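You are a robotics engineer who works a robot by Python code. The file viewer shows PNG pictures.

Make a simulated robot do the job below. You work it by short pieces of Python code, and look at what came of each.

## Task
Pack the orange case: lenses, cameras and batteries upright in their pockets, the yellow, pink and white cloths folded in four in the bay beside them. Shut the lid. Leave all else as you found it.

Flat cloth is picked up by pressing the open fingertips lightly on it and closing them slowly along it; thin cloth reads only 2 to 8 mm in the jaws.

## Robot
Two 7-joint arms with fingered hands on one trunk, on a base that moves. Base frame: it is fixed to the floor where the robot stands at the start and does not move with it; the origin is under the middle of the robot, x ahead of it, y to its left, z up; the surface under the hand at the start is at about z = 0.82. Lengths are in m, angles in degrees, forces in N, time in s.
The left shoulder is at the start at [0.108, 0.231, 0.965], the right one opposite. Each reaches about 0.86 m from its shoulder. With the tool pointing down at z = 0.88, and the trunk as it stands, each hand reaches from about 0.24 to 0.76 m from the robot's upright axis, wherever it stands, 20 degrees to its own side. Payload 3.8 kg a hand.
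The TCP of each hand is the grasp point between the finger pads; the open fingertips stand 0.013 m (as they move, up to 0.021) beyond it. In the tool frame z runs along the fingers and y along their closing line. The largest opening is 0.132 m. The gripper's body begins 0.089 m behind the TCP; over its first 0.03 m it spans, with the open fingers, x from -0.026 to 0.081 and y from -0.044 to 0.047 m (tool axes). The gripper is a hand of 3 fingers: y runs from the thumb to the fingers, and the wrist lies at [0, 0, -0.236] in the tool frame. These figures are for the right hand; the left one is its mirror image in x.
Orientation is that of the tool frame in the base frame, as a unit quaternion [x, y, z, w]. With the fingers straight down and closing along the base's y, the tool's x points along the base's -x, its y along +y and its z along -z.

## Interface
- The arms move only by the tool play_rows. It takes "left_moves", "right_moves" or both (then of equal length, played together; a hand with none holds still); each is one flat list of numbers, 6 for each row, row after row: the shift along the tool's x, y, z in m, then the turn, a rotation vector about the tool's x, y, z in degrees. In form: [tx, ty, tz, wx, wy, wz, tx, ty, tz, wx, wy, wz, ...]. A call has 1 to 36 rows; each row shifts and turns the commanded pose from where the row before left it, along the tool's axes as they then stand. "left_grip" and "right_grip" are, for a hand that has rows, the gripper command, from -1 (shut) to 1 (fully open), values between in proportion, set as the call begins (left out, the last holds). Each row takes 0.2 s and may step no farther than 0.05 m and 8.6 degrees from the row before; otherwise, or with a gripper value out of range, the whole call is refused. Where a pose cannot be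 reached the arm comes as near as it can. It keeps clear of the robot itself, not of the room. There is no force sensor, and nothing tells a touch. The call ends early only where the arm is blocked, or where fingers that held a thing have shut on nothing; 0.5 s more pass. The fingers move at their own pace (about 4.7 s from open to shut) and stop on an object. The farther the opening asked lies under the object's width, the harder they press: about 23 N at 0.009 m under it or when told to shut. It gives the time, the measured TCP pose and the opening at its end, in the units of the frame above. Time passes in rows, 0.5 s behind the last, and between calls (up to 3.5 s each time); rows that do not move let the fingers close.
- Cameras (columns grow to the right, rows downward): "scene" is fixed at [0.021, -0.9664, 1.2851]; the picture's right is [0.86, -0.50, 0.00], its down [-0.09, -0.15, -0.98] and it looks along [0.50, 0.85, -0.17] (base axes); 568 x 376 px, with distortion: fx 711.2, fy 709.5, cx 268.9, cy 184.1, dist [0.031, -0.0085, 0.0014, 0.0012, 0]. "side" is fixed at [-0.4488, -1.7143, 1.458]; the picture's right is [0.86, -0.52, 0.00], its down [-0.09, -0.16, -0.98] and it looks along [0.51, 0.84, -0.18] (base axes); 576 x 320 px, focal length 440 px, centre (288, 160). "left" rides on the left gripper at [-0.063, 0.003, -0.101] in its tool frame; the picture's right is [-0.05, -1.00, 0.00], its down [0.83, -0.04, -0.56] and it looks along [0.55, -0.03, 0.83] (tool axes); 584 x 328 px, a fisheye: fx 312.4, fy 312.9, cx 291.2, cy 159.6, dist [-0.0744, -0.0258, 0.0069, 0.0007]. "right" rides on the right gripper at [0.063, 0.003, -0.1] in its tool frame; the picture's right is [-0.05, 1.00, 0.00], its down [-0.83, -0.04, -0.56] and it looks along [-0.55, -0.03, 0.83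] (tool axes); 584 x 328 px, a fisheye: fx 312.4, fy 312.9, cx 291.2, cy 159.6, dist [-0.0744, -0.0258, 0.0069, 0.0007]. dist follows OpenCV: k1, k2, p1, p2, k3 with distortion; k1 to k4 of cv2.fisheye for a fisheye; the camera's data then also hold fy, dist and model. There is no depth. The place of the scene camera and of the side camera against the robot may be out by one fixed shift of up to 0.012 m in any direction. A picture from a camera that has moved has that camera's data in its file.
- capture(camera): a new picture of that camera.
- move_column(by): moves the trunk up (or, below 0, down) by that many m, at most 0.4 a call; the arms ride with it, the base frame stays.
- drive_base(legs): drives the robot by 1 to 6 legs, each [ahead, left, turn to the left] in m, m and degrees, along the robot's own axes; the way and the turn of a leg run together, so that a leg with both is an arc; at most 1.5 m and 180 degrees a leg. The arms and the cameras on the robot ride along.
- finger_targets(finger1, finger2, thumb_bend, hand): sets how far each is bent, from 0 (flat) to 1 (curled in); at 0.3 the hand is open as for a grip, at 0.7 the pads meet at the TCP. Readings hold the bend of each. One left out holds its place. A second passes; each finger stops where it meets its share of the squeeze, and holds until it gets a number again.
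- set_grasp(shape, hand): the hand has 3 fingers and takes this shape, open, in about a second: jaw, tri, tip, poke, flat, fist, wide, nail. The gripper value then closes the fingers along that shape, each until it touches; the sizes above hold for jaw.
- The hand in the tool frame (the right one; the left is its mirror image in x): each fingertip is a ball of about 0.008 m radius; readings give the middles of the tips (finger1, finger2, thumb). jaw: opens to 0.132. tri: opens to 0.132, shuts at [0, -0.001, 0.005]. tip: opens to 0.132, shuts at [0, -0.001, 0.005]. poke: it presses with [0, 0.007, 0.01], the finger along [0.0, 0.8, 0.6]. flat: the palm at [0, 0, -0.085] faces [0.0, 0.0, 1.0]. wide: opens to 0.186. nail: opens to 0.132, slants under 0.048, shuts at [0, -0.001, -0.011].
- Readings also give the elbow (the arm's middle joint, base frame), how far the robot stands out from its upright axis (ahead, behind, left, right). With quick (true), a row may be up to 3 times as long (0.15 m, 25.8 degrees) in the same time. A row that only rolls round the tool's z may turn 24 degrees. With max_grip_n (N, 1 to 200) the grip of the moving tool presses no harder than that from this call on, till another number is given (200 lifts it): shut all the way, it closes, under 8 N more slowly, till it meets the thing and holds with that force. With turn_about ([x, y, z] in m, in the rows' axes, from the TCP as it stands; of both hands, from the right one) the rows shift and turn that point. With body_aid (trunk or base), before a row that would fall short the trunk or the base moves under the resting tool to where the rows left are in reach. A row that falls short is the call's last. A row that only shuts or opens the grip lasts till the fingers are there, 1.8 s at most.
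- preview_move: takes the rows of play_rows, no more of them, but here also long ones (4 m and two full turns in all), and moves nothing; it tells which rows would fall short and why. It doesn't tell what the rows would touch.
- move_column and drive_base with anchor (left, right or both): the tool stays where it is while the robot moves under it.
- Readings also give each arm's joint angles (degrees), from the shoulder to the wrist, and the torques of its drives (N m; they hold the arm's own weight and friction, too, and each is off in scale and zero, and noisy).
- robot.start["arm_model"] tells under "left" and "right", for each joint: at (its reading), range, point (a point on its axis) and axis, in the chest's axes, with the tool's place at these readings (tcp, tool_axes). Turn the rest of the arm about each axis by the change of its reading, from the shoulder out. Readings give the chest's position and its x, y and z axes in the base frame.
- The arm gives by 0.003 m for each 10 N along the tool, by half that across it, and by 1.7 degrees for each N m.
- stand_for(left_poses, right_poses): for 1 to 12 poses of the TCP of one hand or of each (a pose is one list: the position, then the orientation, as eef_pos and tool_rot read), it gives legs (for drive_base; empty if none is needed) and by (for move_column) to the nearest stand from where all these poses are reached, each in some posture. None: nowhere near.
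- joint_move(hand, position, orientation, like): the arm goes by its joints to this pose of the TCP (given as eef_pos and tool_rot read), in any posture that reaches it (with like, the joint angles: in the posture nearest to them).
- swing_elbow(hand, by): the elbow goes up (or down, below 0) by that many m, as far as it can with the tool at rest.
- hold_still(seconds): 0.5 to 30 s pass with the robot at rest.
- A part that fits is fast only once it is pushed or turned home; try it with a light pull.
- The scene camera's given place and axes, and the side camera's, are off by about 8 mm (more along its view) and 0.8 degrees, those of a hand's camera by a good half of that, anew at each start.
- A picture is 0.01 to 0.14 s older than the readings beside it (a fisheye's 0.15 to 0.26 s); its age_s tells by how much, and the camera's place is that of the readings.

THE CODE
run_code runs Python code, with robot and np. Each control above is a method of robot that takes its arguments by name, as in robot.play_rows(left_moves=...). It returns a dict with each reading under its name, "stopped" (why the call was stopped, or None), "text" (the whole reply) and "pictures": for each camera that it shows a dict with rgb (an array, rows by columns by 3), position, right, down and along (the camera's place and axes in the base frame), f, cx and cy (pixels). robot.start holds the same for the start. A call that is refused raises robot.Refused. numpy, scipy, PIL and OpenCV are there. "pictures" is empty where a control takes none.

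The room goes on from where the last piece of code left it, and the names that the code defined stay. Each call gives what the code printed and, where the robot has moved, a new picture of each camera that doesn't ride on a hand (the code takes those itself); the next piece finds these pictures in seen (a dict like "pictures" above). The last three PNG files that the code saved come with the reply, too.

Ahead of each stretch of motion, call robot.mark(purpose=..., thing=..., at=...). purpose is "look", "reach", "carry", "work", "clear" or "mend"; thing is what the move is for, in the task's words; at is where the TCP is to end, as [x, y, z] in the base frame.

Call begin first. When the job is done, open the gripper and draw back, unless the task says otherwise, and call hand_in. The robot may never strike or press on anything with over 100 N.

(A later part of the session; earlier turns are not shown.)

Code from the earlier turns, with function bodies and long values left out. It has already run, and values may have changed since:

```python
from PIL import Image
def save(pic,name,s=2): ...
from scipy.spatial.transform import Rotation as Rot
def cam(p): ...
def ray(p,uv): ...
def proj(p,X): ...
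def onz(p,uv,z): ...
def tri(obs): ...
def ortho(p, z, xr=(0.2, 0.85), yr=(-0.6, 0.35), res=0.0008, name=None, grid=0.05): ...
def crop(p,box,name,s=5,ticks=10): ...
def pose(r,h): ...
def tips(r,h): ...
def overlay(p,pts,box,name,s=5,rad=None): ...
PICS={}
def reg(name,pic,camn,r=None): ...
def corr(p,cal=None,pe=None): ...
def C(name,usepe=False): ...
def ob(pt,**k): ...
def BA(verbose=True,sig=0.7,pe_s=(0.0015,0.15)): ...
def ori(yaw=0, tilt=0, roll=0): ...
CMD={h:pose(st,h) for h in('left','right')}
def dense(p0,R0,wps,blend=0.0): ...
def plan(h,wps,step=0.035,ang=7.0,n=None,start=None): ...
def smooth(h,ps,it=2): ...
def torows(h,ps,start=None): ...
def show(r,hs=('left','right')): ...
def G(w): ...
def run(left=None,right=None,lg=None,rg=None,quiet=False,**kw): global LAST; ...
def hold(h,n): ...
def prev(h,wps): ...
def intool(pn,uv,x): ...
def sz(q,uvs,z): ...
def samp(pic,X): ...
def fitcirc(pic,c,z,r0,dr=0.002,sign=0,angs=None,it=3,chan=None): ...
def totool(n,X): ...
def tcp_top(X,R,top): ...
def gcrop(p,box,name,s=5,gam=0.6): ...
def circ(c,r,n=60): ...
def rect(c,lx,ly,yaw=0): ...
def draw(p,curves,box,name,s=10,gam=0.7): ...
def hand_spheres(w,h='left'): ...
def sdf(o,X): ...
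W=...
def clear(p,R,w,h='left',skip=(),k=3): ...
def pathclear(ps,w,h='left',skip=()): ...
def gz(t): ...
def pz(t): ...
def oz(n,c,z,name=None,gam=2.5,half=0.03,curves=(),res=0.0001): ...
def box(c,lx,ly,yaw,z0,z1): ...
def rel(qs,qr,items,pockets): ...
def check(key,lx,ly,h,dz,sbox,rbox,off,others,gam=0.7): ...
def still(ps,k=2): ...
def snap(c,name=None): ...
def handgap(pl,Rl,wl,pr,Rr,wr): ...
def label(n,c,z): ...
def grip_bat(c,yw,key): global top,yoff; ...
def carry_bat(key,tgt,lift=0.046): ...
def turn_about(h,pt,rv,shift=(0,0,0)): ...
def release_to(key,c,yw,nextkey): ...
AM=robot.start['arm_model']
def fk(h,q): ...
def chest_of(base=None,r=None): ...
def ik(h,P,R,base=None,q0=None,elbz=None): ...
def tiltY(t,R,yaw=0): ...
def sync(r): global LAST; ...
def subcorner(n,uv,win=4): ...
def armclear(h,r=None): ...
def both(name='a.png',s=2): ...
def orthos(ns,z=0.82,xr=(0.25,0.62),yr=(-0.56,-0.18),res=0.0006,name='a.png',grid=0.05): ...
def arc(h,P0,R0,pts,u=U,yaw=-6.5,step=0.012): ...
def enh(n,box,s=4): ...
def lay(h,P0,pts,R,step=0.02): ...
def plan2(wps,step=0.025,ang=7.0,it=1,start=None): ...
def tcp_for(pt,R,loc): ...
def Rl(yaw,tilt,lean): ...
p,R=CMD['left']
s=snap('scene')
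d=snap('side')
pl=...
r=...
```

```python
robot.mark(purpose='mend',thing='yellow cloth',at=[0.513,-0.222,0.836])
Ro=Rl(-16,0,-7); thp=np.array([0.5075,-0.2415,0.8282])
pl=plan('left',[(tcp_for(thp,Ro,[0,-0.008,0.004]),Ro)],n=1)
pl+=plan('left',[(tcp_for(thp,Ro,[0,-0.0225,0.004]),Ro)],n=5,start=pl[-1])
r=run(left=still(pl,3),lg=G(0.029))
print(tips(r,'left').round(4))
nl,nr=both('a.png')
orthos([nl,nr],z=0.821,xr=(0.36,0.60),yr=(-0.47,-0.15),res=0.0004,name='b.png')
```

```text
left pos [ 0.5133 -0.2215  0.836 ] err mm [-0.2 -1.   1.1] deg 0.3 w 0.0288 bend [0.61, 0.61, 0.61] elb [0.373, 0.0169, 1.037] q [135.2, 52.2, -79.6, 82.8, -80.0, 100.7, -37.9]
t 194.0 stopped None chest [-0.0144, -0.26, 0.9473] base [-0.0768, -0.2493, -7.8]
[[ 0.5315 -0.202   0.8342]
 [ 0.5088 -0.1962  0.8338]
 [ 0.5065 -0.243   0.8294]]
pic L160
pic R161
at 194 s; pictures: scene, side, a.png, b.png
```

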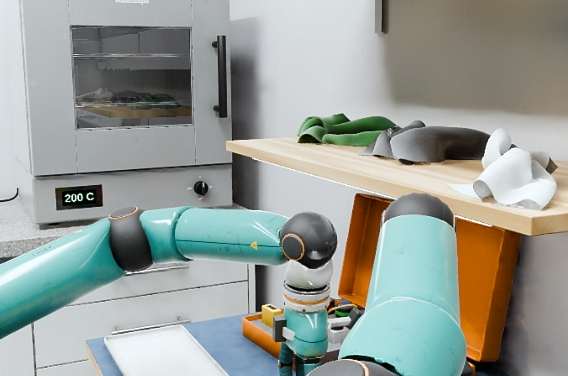

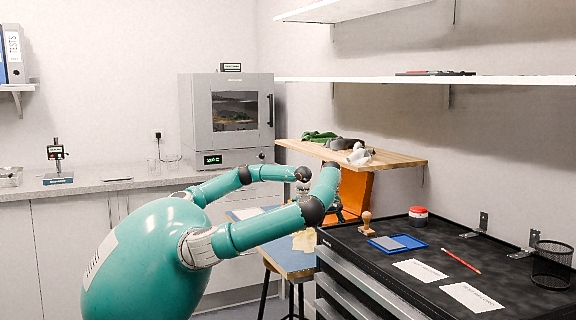

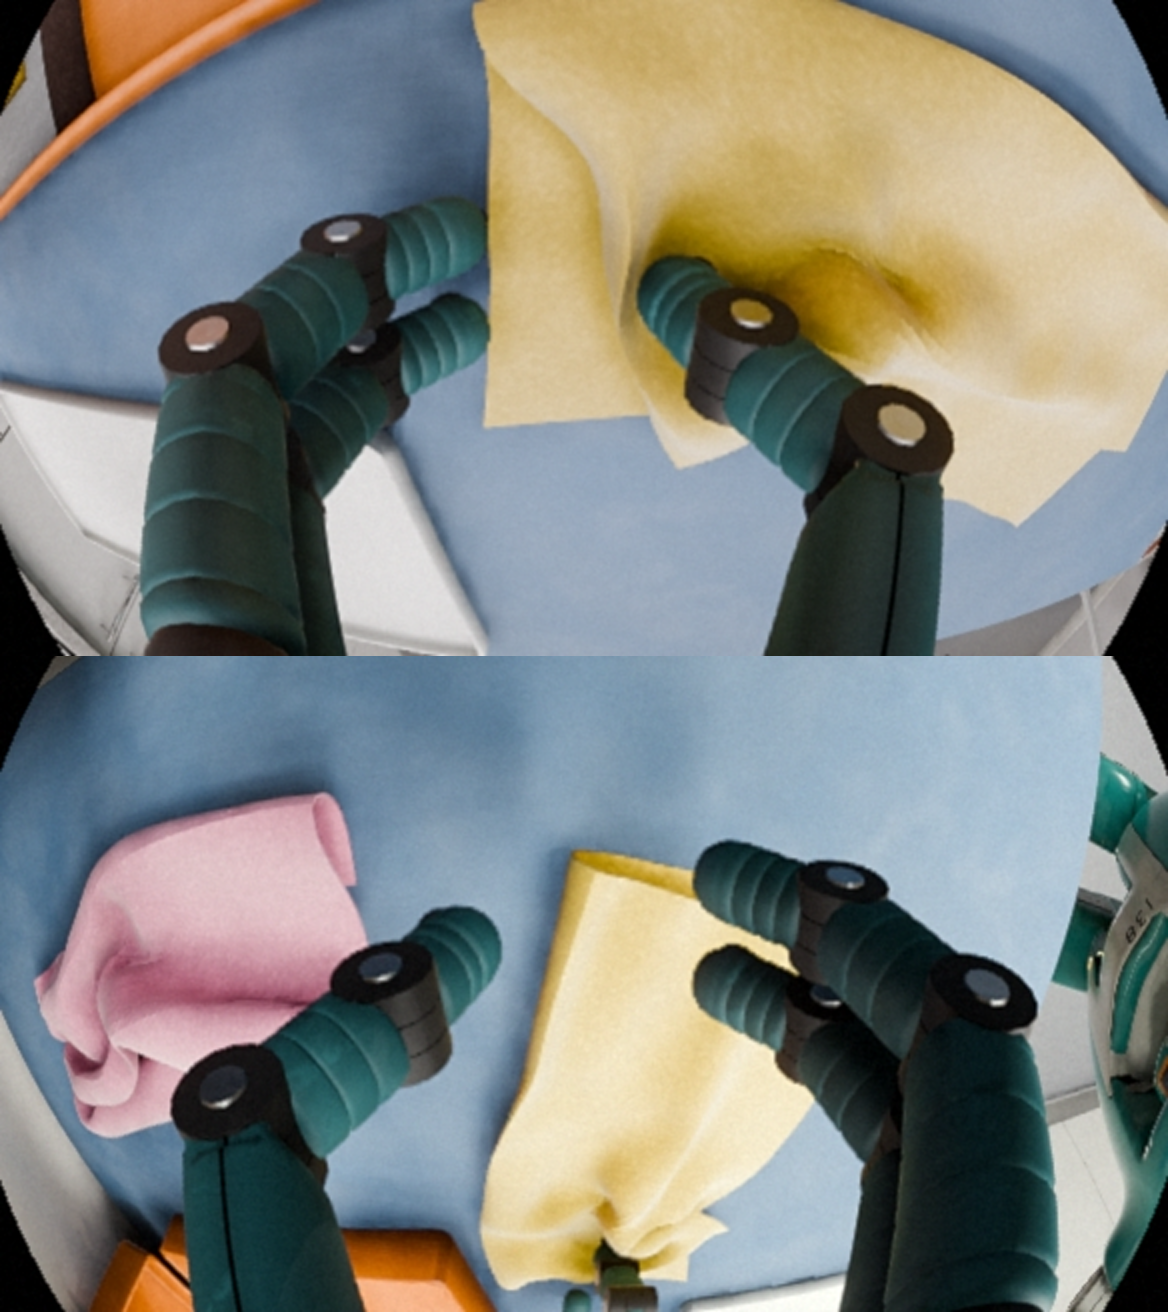

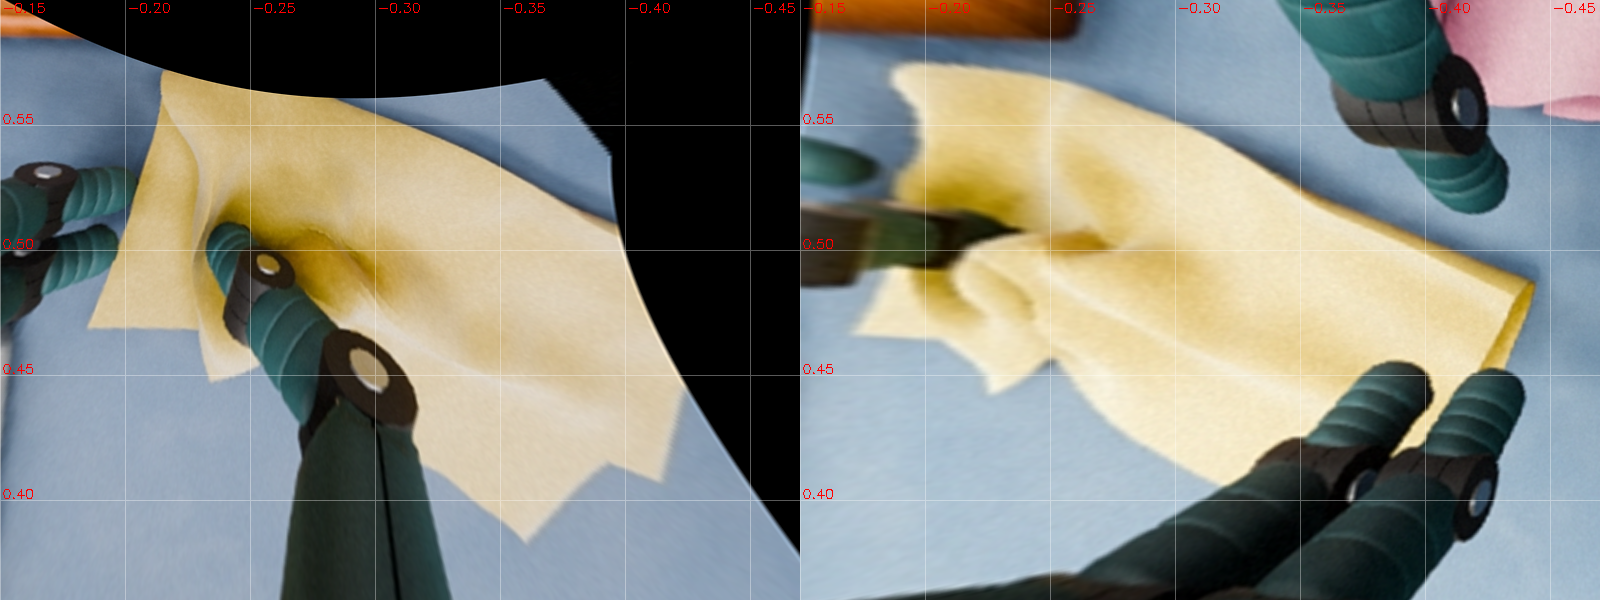

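```python
robot.mark(purpose='reach',thing='yellow cloth',at=[0.509,-0.236,0.831])
Rc=Rl(-16,0,1.5); thp=np.array([0.5072,-0.2420,0.8268])
pl=plan('left',[(tcp_for(thp,Rc,[0,-0.020,0.004]),Rc)],n=3)
r=run(left=still(pl,1),lg=G(0.023)); print(tips(r,'left').round(4))
pl=plan('left',[(tcp_for(thp+[0,0,0.0003],Rc,[0,-0.007,0.004]),Rc)],n=5)
r=run(left=still(pl,3),lg=-1,max_grip_n=23); print(tips(r,'left').round(4),r['left_fingertips'])
nl,nr=both('a.png')
```

```text
left pos [ 0.513  -0.2236  0.8317] err mm [ 0.3 -0.9  1.4] deg 0.2 w 0.018 bend [0.66, 0.66, 0.65] elb [0.3699, 0.0398, 1.0262] q [132.1, 56.0, -76.2, 84.4, -77.2, 95.9, -39.5]
t 195.5 stopped None chest [-0.0144, -0.2601, 0.9473] base [-0.0768, -0.2493, -7.8]
[[ 0.5297 -0.212   0.8276]
 [ 0.5058 -0.2056  0.8274]
 [ 0.5093 -0.2384  0.8293]]
left pos [ 0.5088 -0.2359  0.8322] err mm [-0.4 -0.7  1.3] deg 0.2 w 0.0063 bend [0.71, 0.71, 0.7] elb [0.3721, 0.0309, 1.0261] q [132.4, 54.4, -76.2, 84.1, -77.2, 95.9, -38.1]
t 197.3 stopped None chest [-0.0144, -0.26, 0.9473] base [-0.0768, -0.2493, -7.8]
[[ 0.5222 -0.2325  0.8291]
 [ 0.4992 -0.2265  0.8295]
 [ 0.5067 -0.2391  0.8327]] [[-0.0119, 0.007, 0.0029], [0.0118, 0.0064, 0.0026], [0.0011, -0.0037, -0.0004]]
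pic L162
pic R163
at 197 s; pictures: scene, side, a.png
```

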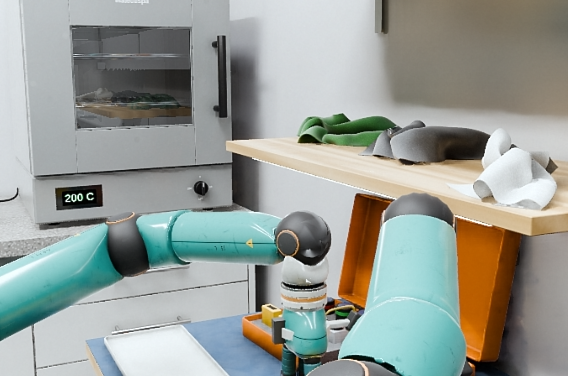

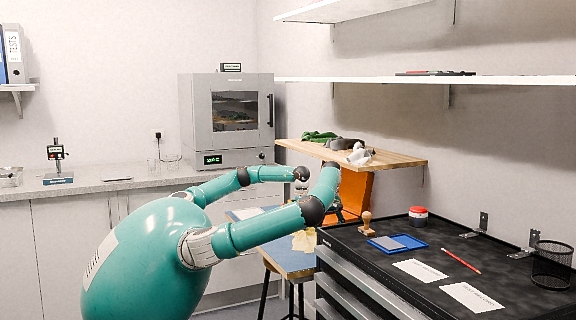

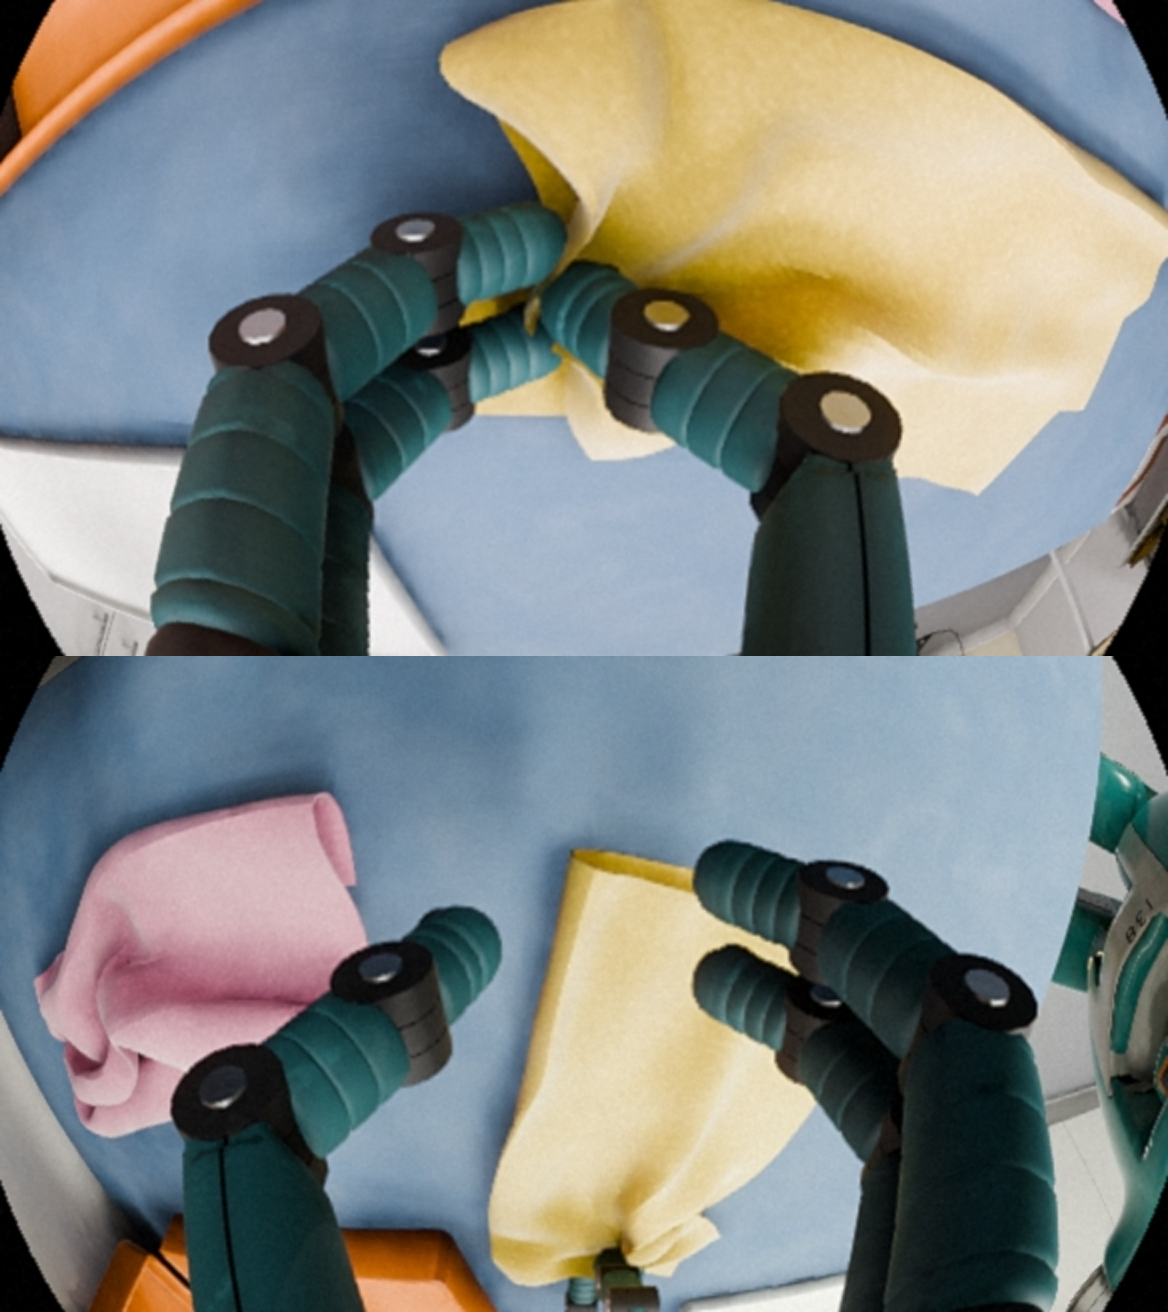

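```python
robot.mark(purpose='carry',thing='yellow cloth',at=[0.49,-0.24,0.92])
p,R=CMD['left']
pl=smooth('left',plan('left',[(p+[0,0,0.015],R,0.008),((0.49,-0.24,0.92),R,0.02)]),1)
print(pathclear(pl,0,'left'))
r=run(left=still(pl,2))
print(r['left_fingertips'])
nl,nr=both('a.png')
```

```text
[('table', 7.2), ('shelf', 30.6), ('wallF', 44.9), ('tray', 54.5)]
left pos [ 0.4899 -0.2408  0.9208] err mm [-0.1 -0.8  0.8] deg 0.1 w 0.006 bend [0.71, 0.71, 0.7] elb [0.3611, 0.0199, 1.07] q [141.1, 53.6, -74.0, 80.2, -71.5, 104.1, -37.2]
t 199.0 stopped None chest [-0.0144, -0.26, 0.948] base [-0.0767, -0.2493, -7.8]
[[-0.0119, 0.007, 0.0029], [0.0118, 0.0064, 0.0026], [0.0011, -0.0037, -0.0004]]
pic L164
pic R165
at 199 s; pictures: scene, side, a.png
```

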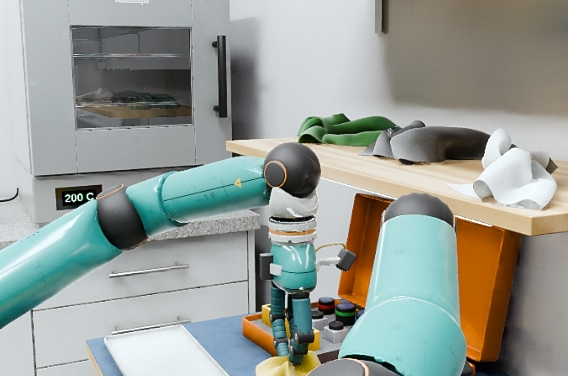

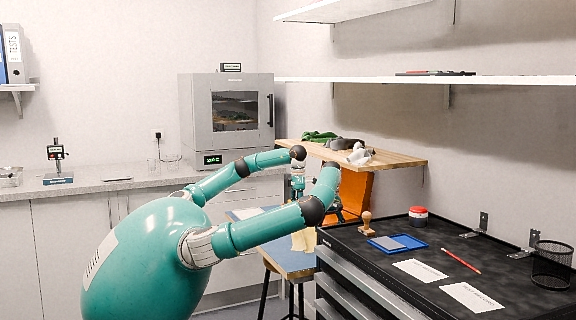

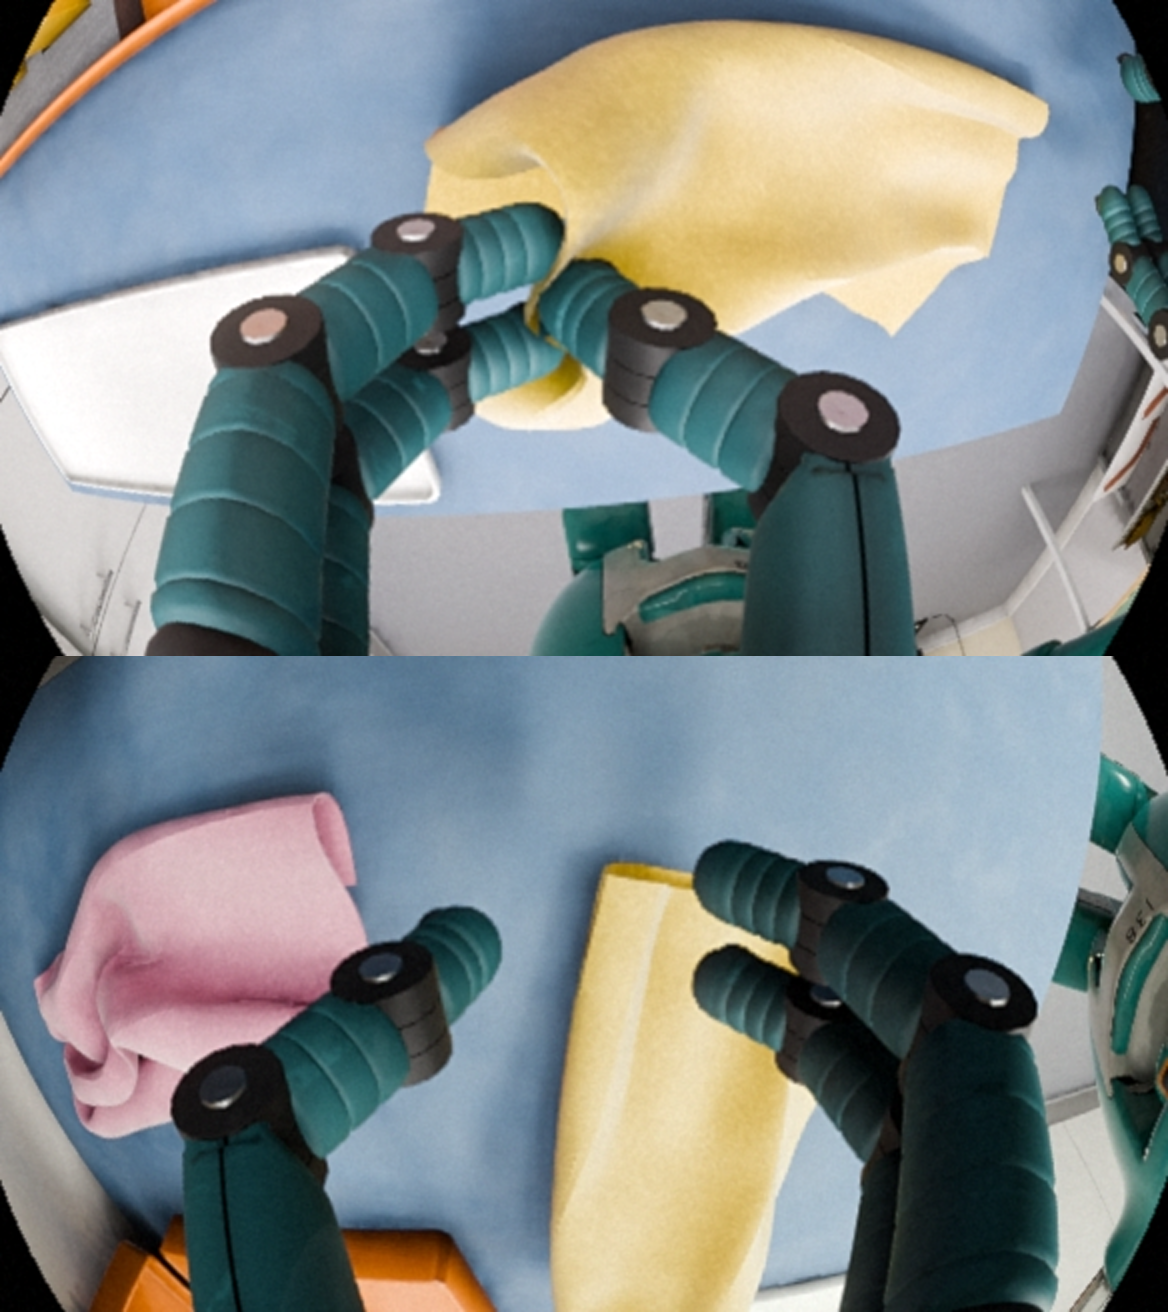

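```python
orthos(['L164','R165'],z=0.820,xr=(0.33,0.57),yr=(-0.48,-0.16),res=0.0004,name='b.png')
d=snap('side'); Image.fromarray(crop(PICS[d],(265,205,335,265),None,12)).save('a.png')
print(onz(C('L164'),[(446.5,167.5),(494,128),(523,55)],0.82).round(4))
print(onz(C('L162'),[(488,246),(541,204)],0.82).round(4))
print(onz(C('R165'),[(304,103)],0.822).round(4))
```

```text
pic D166
[[ 0.3745 -0.3642  0.82  ]
 [ 0.4059 -0.4176  0.82  ]
 [ 0.4757 -0.4541  0.82  ]]
[[ 0.3821 -0.3627  0.82  ]
 [ 0.4071 -0.4154  0.82  ]]
[[ 0.4771 -0.4387  0.822 ]]
at 203 s; pictures: b.png, a.png
```

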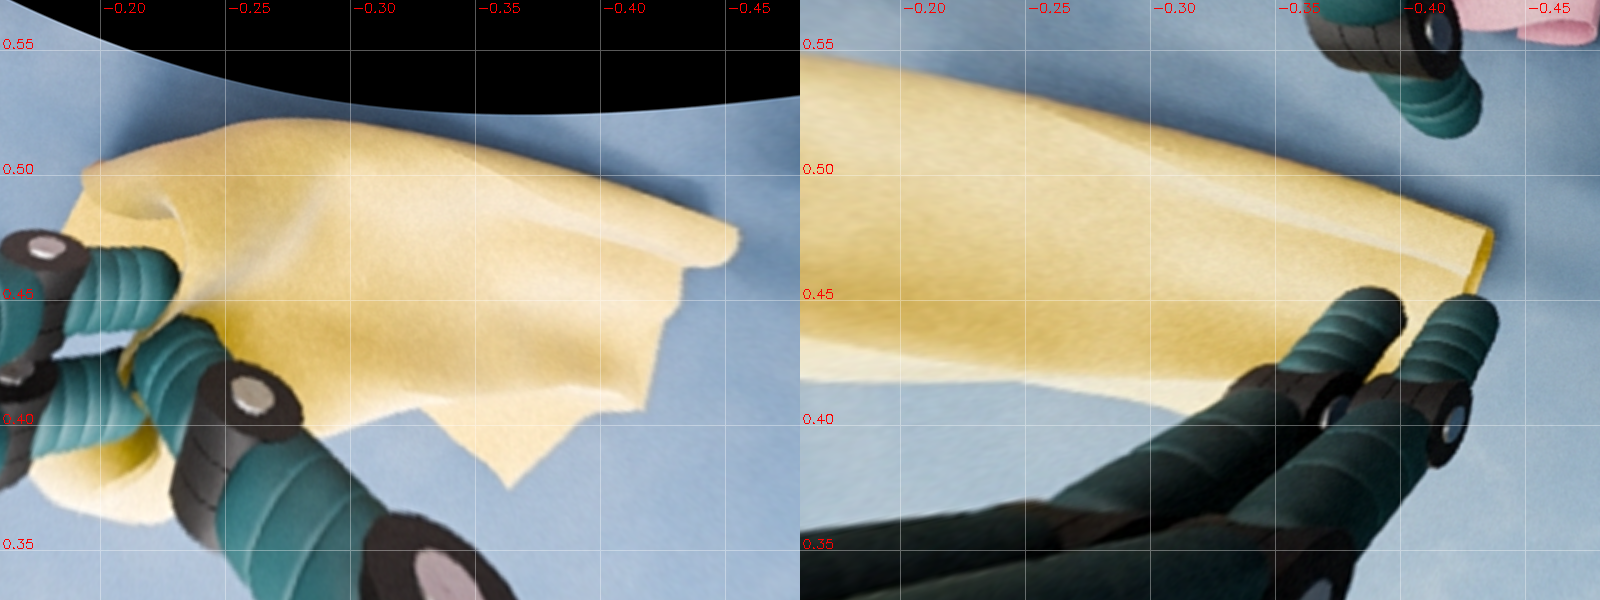

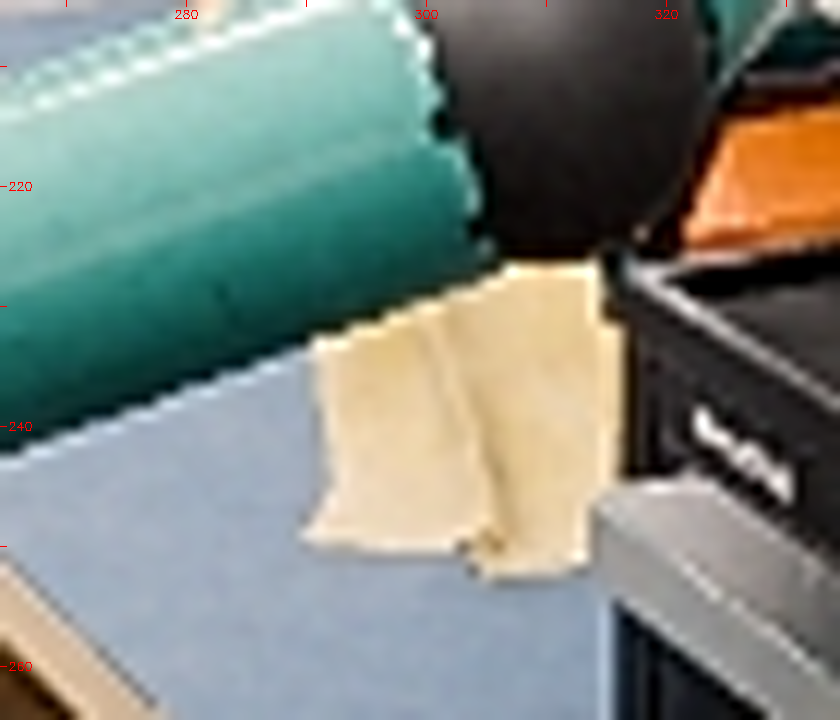

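```python
print(np.array(AM['left']['range']).tolist()); print(np.array(AM['right']['range']).tolist())
for P in [(0.42,-0.25,1.12),(0.42,-0.25,1.16),(0.40,-0.22,1.20),(0.45,-0.28,1.16)]:
    for R,nm in [(ori(-16),'vert'),(Rot.from_euler('x',-20,degrees=True)*ori(-16),'x20'),(ori(-35,25),'t25')]:
        print(P,nm,ik('left',P,R))
print(W['upper'],W['shelf'],W['chest'])
```

```text
[[-66.0, 170.0], [-23.0, 147.0], [-147.0, 147.0], [2.0, 144.0], [-164.0, 164.0], [-115.0, 115.0], [-172.0, 172.0]]
[[-66.0, 170.0], [-23.0, 147.0], [-147.0, 147.0], [2.0, 144.0], [-164.0, 164.0], [-115.0, 115.0], [-172.0, 172.0]]
(0.42, -0.25, 1.12) vert (array([170.,  48., -87.,  62., -53., 115., -40.]), 11.6, array([ 0.288, -0.017,  1.193]))
(0.42, -0.25, 1.12) x20 (array([156.,  57., -63.,  71., -58., 110., -32.]), 0.0, array([0.32 , 0.031, 1.144]))
(0.42, -0.25, 1.12) t25 (array([159.,  59., -62.,  87., -72., 107., -46.]), 0.0, array([0.309, 0.044, 1.154]))
(0.42, -0.25, 1.16) vert (array([170.,  49., -81.,  61., -56., 115., -40.]), 32.6, array([ 0.285, -0.011,  1.195]))
(0.42, -0.25, 1.16) x20 (array([162.,  52., -65.,  60., -57., 115., -36.]), 0.0, array([0.306, 0.007, 1.169]))
(0.42, -0.25, 1.16) t25 (array([164.,  56., -63.,  78., -72., 111., -50.]), 0.0, array([0.298, 0.026, 1.174]))
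(0.4, -0.22, 1.2) vert (array([170.,  56., -74.,  66., -56., 115., -36.]), 55.1, array([0.28 , 0.028, 1.192]))
(0.4, -0.22, 1.2) x20 (array([170.,  57., -73.,  59., -50., 115., -38.]), 8.3, array([0.279, 0.031, 1.192]))
(0.4, -0.22, 1.2) t25 (array([170.,  57., -65.,  73., -69., 115., -53.]), 0.7, array([0.276, 0.036, 1.194]))
(0.45, -0.28, 1.16) vert (array([170.,  41., -84.,  48., -59., 115., -47.]), 32.8, array([ 0.285, -0.056,  1.196]))
(0.45, -0.28, 1.16) x20 (array([164.,  44., -69.,  46., -60., 115., -44.]), 0.0, array([ 0.304, -0.039,  1.176]))
(0.45, -0.28, 1.16) t25 (array([164.,  50., -66.,  69., -75., 109., -55.]), 0.0, array([ 0.301, -0.008,  1.177]))
{'c': (0.72, -0.5), 's': (0.34, 1.6), 'yaw': -6.5, 'z': (1.43, 1.47)} {'c': (0.737, -0.195), 's': (0.32, 0.77), 'yaw': -6.5, 'z': (1.128, 1.153)} {'c': (0.553, -0.93), 's': (0.47, 0.68), 'yaw': -7.5, 'z': (0.1, 0.963)}
at 203 s; pictures: none, as the robot has not moved
```

```python
def RX(t,yaw=-6.5): 
    Z=Rot.from_euler('z',yaw,degrees=True); return Z*Rot.from_euler('x',t,degrees=True)*ori(90)
for P,t,yw in [((0.42,-0.33,0.96),70,-6.5),((0.41,-0.33,0.96),70,-25),((0.42,-0.22,0.96),70,-25),((0.41,-0.35,0.97),60,-20)]:
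    R=RX(t,yw); print(P,t,yw,ik('right',P,R),clear(P,R,0.06,'right'))
print(robot.stand_for(left_poses=[[0.43,-0.19,1.25,*ori(-16).as_quat()]],right_poses=[[0.42,-0.25,0.97,*RX(70,-20).as_quat()]]))
```

```text
(0.42, -0.33, 0.96) 70 -6.5 (array([ 105.,   75.,  -47.,  109.,  138.,  -48., -133.]), 0.0, array([ 0.196, -0.757,  0.956])) [('chest', 39.3), ('stamp', 79.8), ('table', 91.8)]
(0.41, -0.33, 0.96) 70 -25 (array([121.,  87., -67., 127., 115., -23., -99.]), 0.0, array([ 0.149, -0.778,  1.018])) [('chest', 56.6), ('table', 91.8), ('stamp', 144.1)]
(0.42, -0.22, 0.96) 70 -25 (array([109.,  58., -46., 123.,  75., -43., -66.]), 0.0, array([ 0.26 , -0.693,  0.935])) [('table', 91.8), ('tray', 122.5), ('chest', 125.7)]
(0.41, -0.35, 0.97) 60 -20 (array([ 124.,   85.,  -64.,  119.,  127.,  -42., -109.]), 0.0, array([ 0.158, -0.771,  1.027])) [('chest', 68.9), ('table', 124.4), ('stamp', 126.5)]
{'stopped': None, 'text': 'legs: [[0.075, 0.0, 0.0]]\nby: 0.2', 'legs': [[0.075, 0.0, 0.0]], 'by': 0.2, 'pictures': {}}
at 207 s; pictures: scene, side
```

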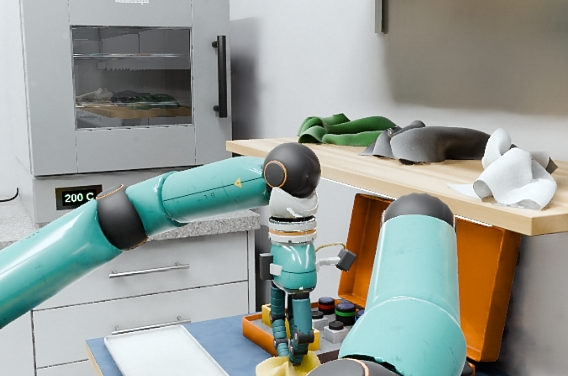

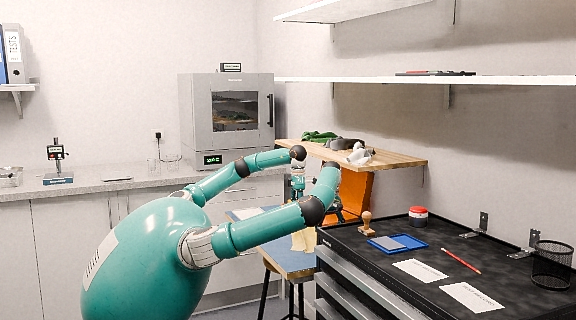

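```python
robot.mark(purpose='mend',thing='yellow cloth',at=[0.42,-0.19,1.17])
RL=CMD['left'][1]
pl,pr=plan2([((0.455,-0.22,0.965),RL,(0.44,-0.42,0.93),RX(30,-13)),((0.42,-0.19,1.02),RL,(0.40,-0.37,0.98),RX(62,-20))],0.03,ang=8,it=1)
print(len(pl),pathclear(pl,0,'left'),pathclear(pr,0.06,'right'),min(handgap(a[0],a[1],0,b[0],b[1],0.06) for a,b in zip(pl,pr)))
r=run(left=pl,right=pr,rg=G(0.06))
print(armclear('right'))
r=robot.move_column(by=0.15,anchor='right'); print(r['text'][:1500]); sync(r)
print(armclear('right'),armclear('left'))
nl,nr=both('a.png')
```

```text
8 [('shelf', 47.2), ('table', 100.0), ('wallF', 105.2), ('tray', 110.4)] [('chest', 24.5), ('shelf', 30.5), ('table', 70.0), ('stamp', 99.2)] 0.11742059129542155
left pos [ 0.4197 -0.1912  1.0213] err mm [-0.3 -1.2  1.3] deg 0.1 w 0.005 bend [0.71, 0.71, 0.7] elb [0.3241, 0.063, 1.122] q [152.3, 62.6, -72.1, 87.6, -59.9, 112.9, -31.5]
right pos [ 0.3998 -0.3699  0.981 ] err mm [-0.2  0.1  1. ] deg 0.2 w 0.0595 bend [0.52, 0.52, 0.52] elb [0.137, -0.7839, 1.0171] q [117.3, 89.1, -55.7, 119.7, 129.9, -43.1, -112.6]
t 209.2 stopped None chest [-0.0147, -0.26, 0.9491] base [-0.0768, -0.2493, -7.8]
{'chest': 0.089}
t: 212.8
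left_eef_pos: [0.4205, -0.1914, 1.171]
left_tool_rot: [0.138, 0.99, -0.013, -0.002]
left_grip_width: 0.005
left_shape: jaw
left_bend: [0.71, 0.71, 0.7]
left_fingertips: [[-0.0119, 0.007, 0.0029], [0.0119, 0.0058, 0.0039], [-0.0003, -0.0039, 0.0012]]
left_joint angles: [138.0, 57.1, -67.3, 79.7, -64.2, 115.1, -36.2]
left_joint torques: [20.87, 2.3, 5.66, -2.3, 0.13, 0.08, -0.05]
left_elbow: [0.3049, 0.049, 1.2641]
right_eef_pos: [0.4, -0.3694, 0.9801]
right_tool_rot: [-0.489, 0.702, 0.297, 0.423]
right_grip_width: 0.0595
right_shape: jaw
right_bend: [0.52, 0.52, 0.52]
right_fingertips: [[0.012, 0.0379, 0.0051], [-0.0118, 0.038, 0.0048], [-0.0002, -0.038, 0.004]]
right_joint angles: [93.7, 81.9, -67.6, 119.2, 128.6, -27.7, -131.3]
right_joint torques: [12.29, 5.39, 7.13, 0.02, 0.24, 0.57, -0.02]
right_elbow: [0.1221, -0.7811, 1.1199]
trunk travel left (down, up): [-0.392, 0.089]
robot x, y, heading: [-0.0768, -0.2493, -7.8]
stands out: [0.57, 0.28, 0.42, 0.57]
chest position: [-0.043, -0.2561, 1.0917]
chest axes: [[0.8988, -0.1228, -0.4209], [0.1354, 0.9908, 0.0], [0.417, -0.057, 0.9071]]
{'chest': 0.089} {}
pic L167
pic R168
at 213 s; pictures: scene, side, a.png
```

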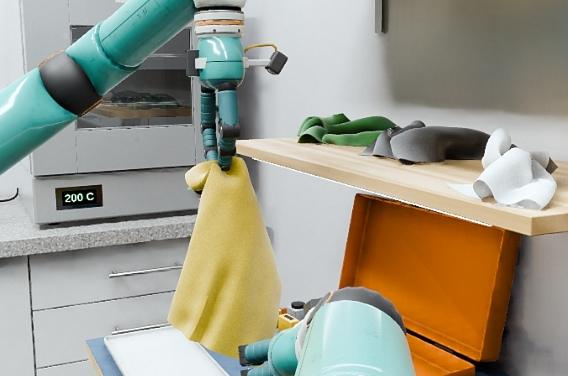

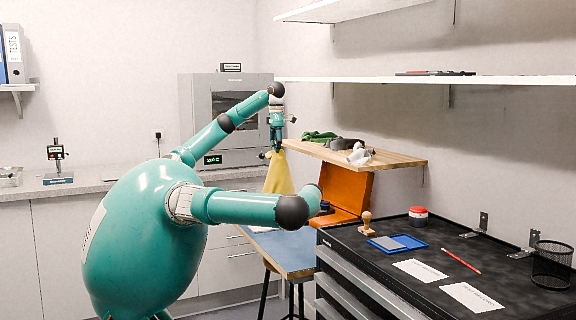

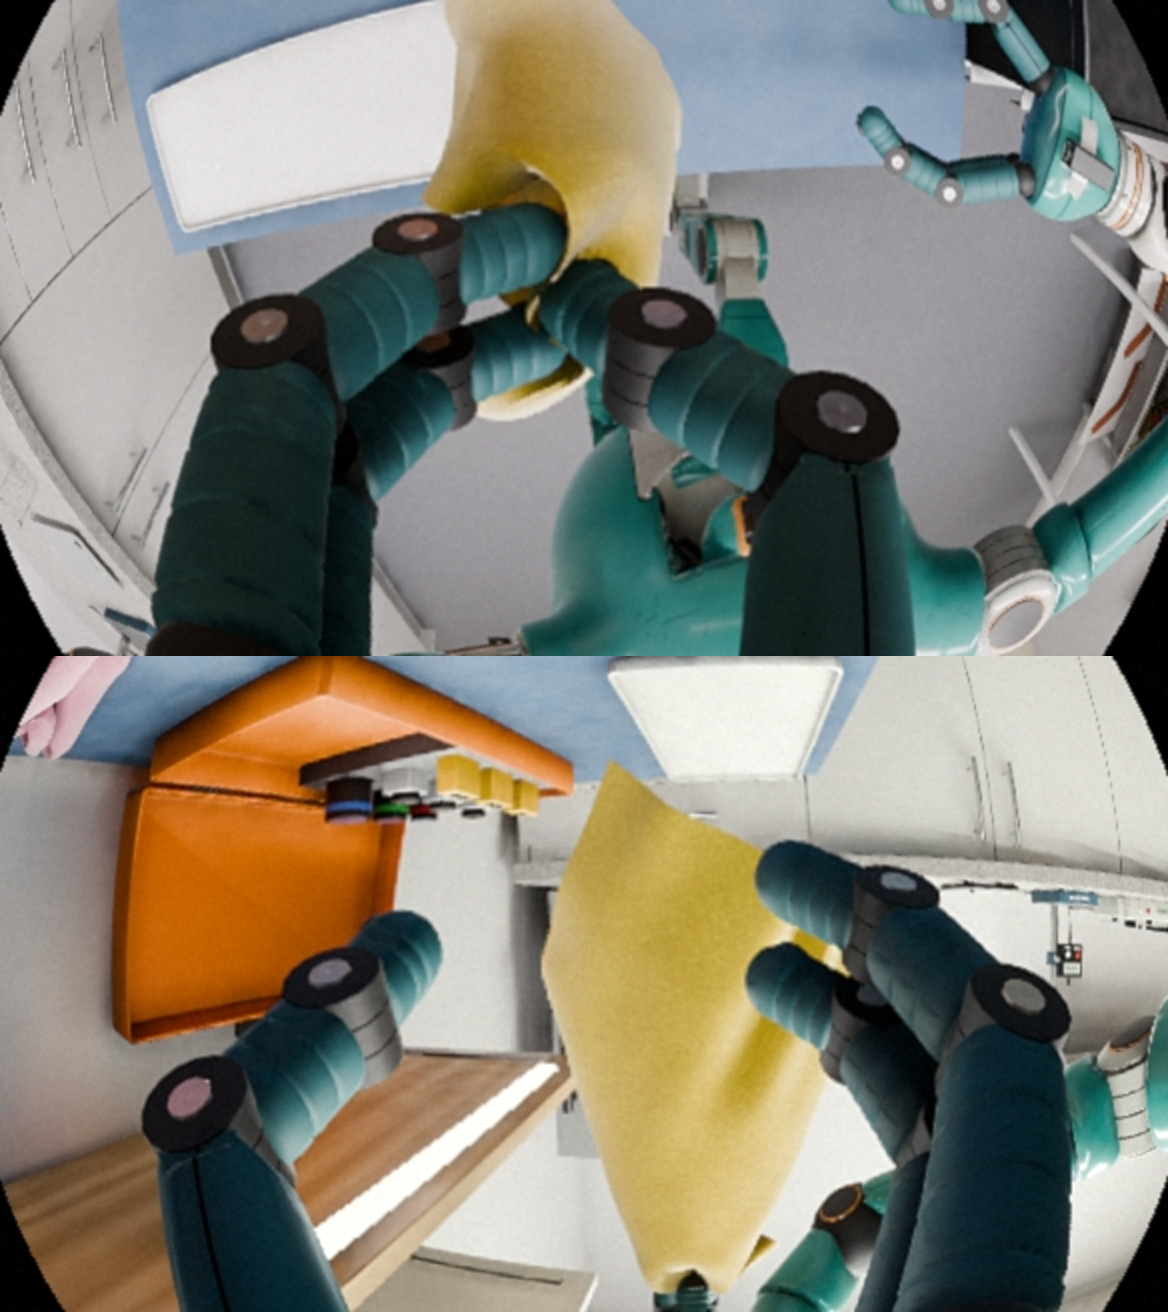

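```python
s=snap('scene');d=snap('side')
Image.fromarray(np.hstack([crop(PICS[s],(140,140,320,376),None,4),np.pad(crop(PICS[d],(245,135,315,215),None,8),((0,944-640),(0,0),(0,0)))])).save('b.png')
Image.fromarray(np.vstack([enh('L167',(180,0,380,220),4),enh('R168',(250,40,450,328),4)])).save('a.png')
```

```text
pic S169
pic D170
at 215 s; pictures: b.png
```

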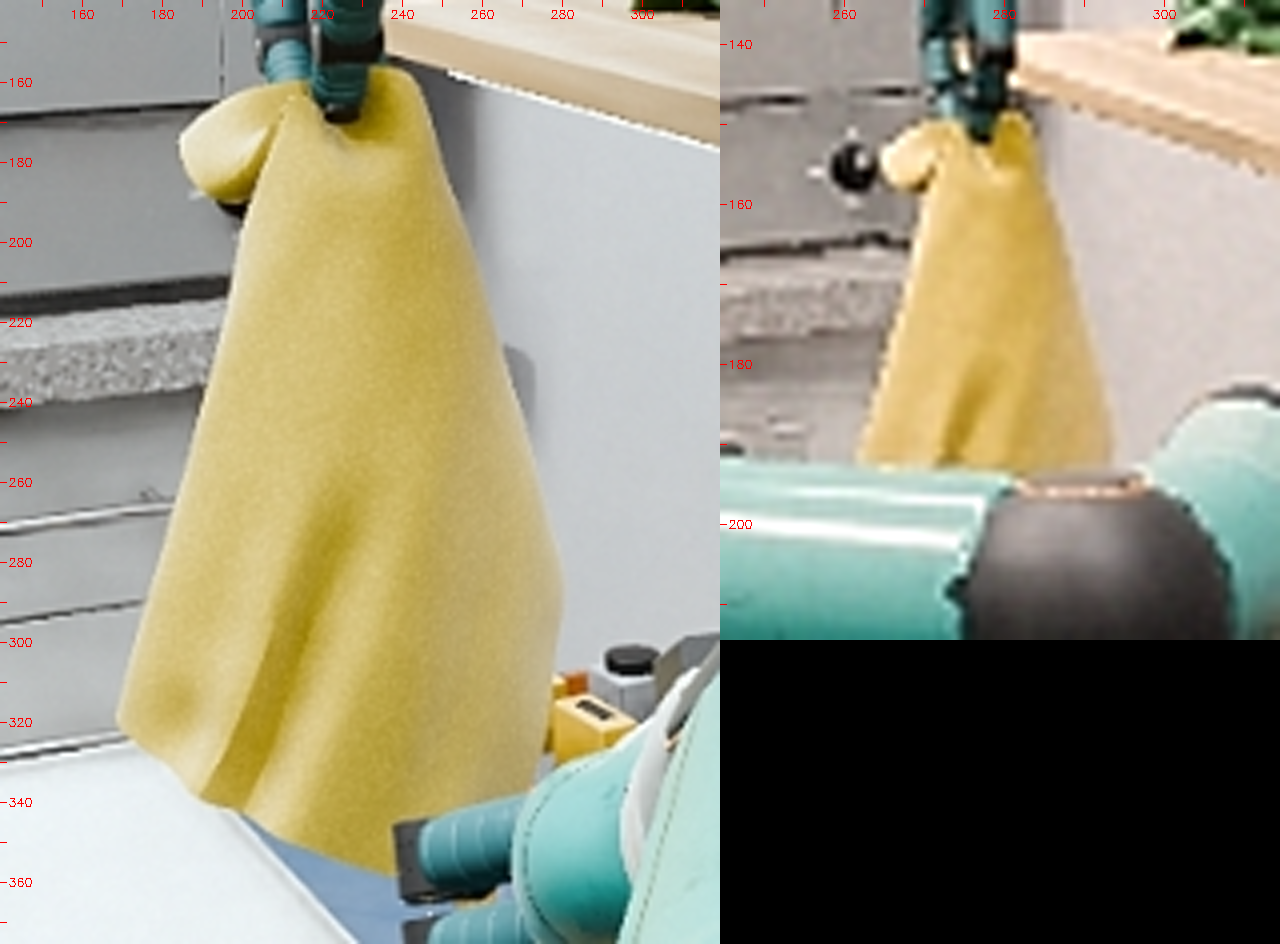

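```python
robot.mark(purpose='mend',thing='yellow cloth',at=[0.42,-0.19,1.171])
p,R=CMD['left']
pl=plan('left',[(p,ori(95))],ang=14)
r=run(left=still(pl,4))
def views(box=(120,130,340,376)):
    nl=snap('left');nr=snap('right');s=snap('scene')
    Image.fromarray(np.vstack([crop(PICS[k],(0,0,584,328),None,2) for k in (nl,nr)])).save('a.png')
    Image.fromarray(crop(PICS[s],box,None,4)).save('b.png')
    return nl,nr,s
nl,nr,s=views()
```

```text
left pos [ 0.42   -0.1911  1.1715] err mm [-0.5  0.3  0.5] deg 0.5 w 0.0047 bend [0.71, 0.71, 0.71] elb [0.2651, 0.0491, 1.3212] q [154.7, 58.4, -95.7, 79.5, -51.8, 103.6, 66.2]
t 217.1 stopped None chest [-0.0431, -0.2561, 1.0921] base [-0.0768, -0.2493, -7.8]
pic L171
pic R172
pic S173
at 218 s; pictures: scene, side, a.png, b.png
```

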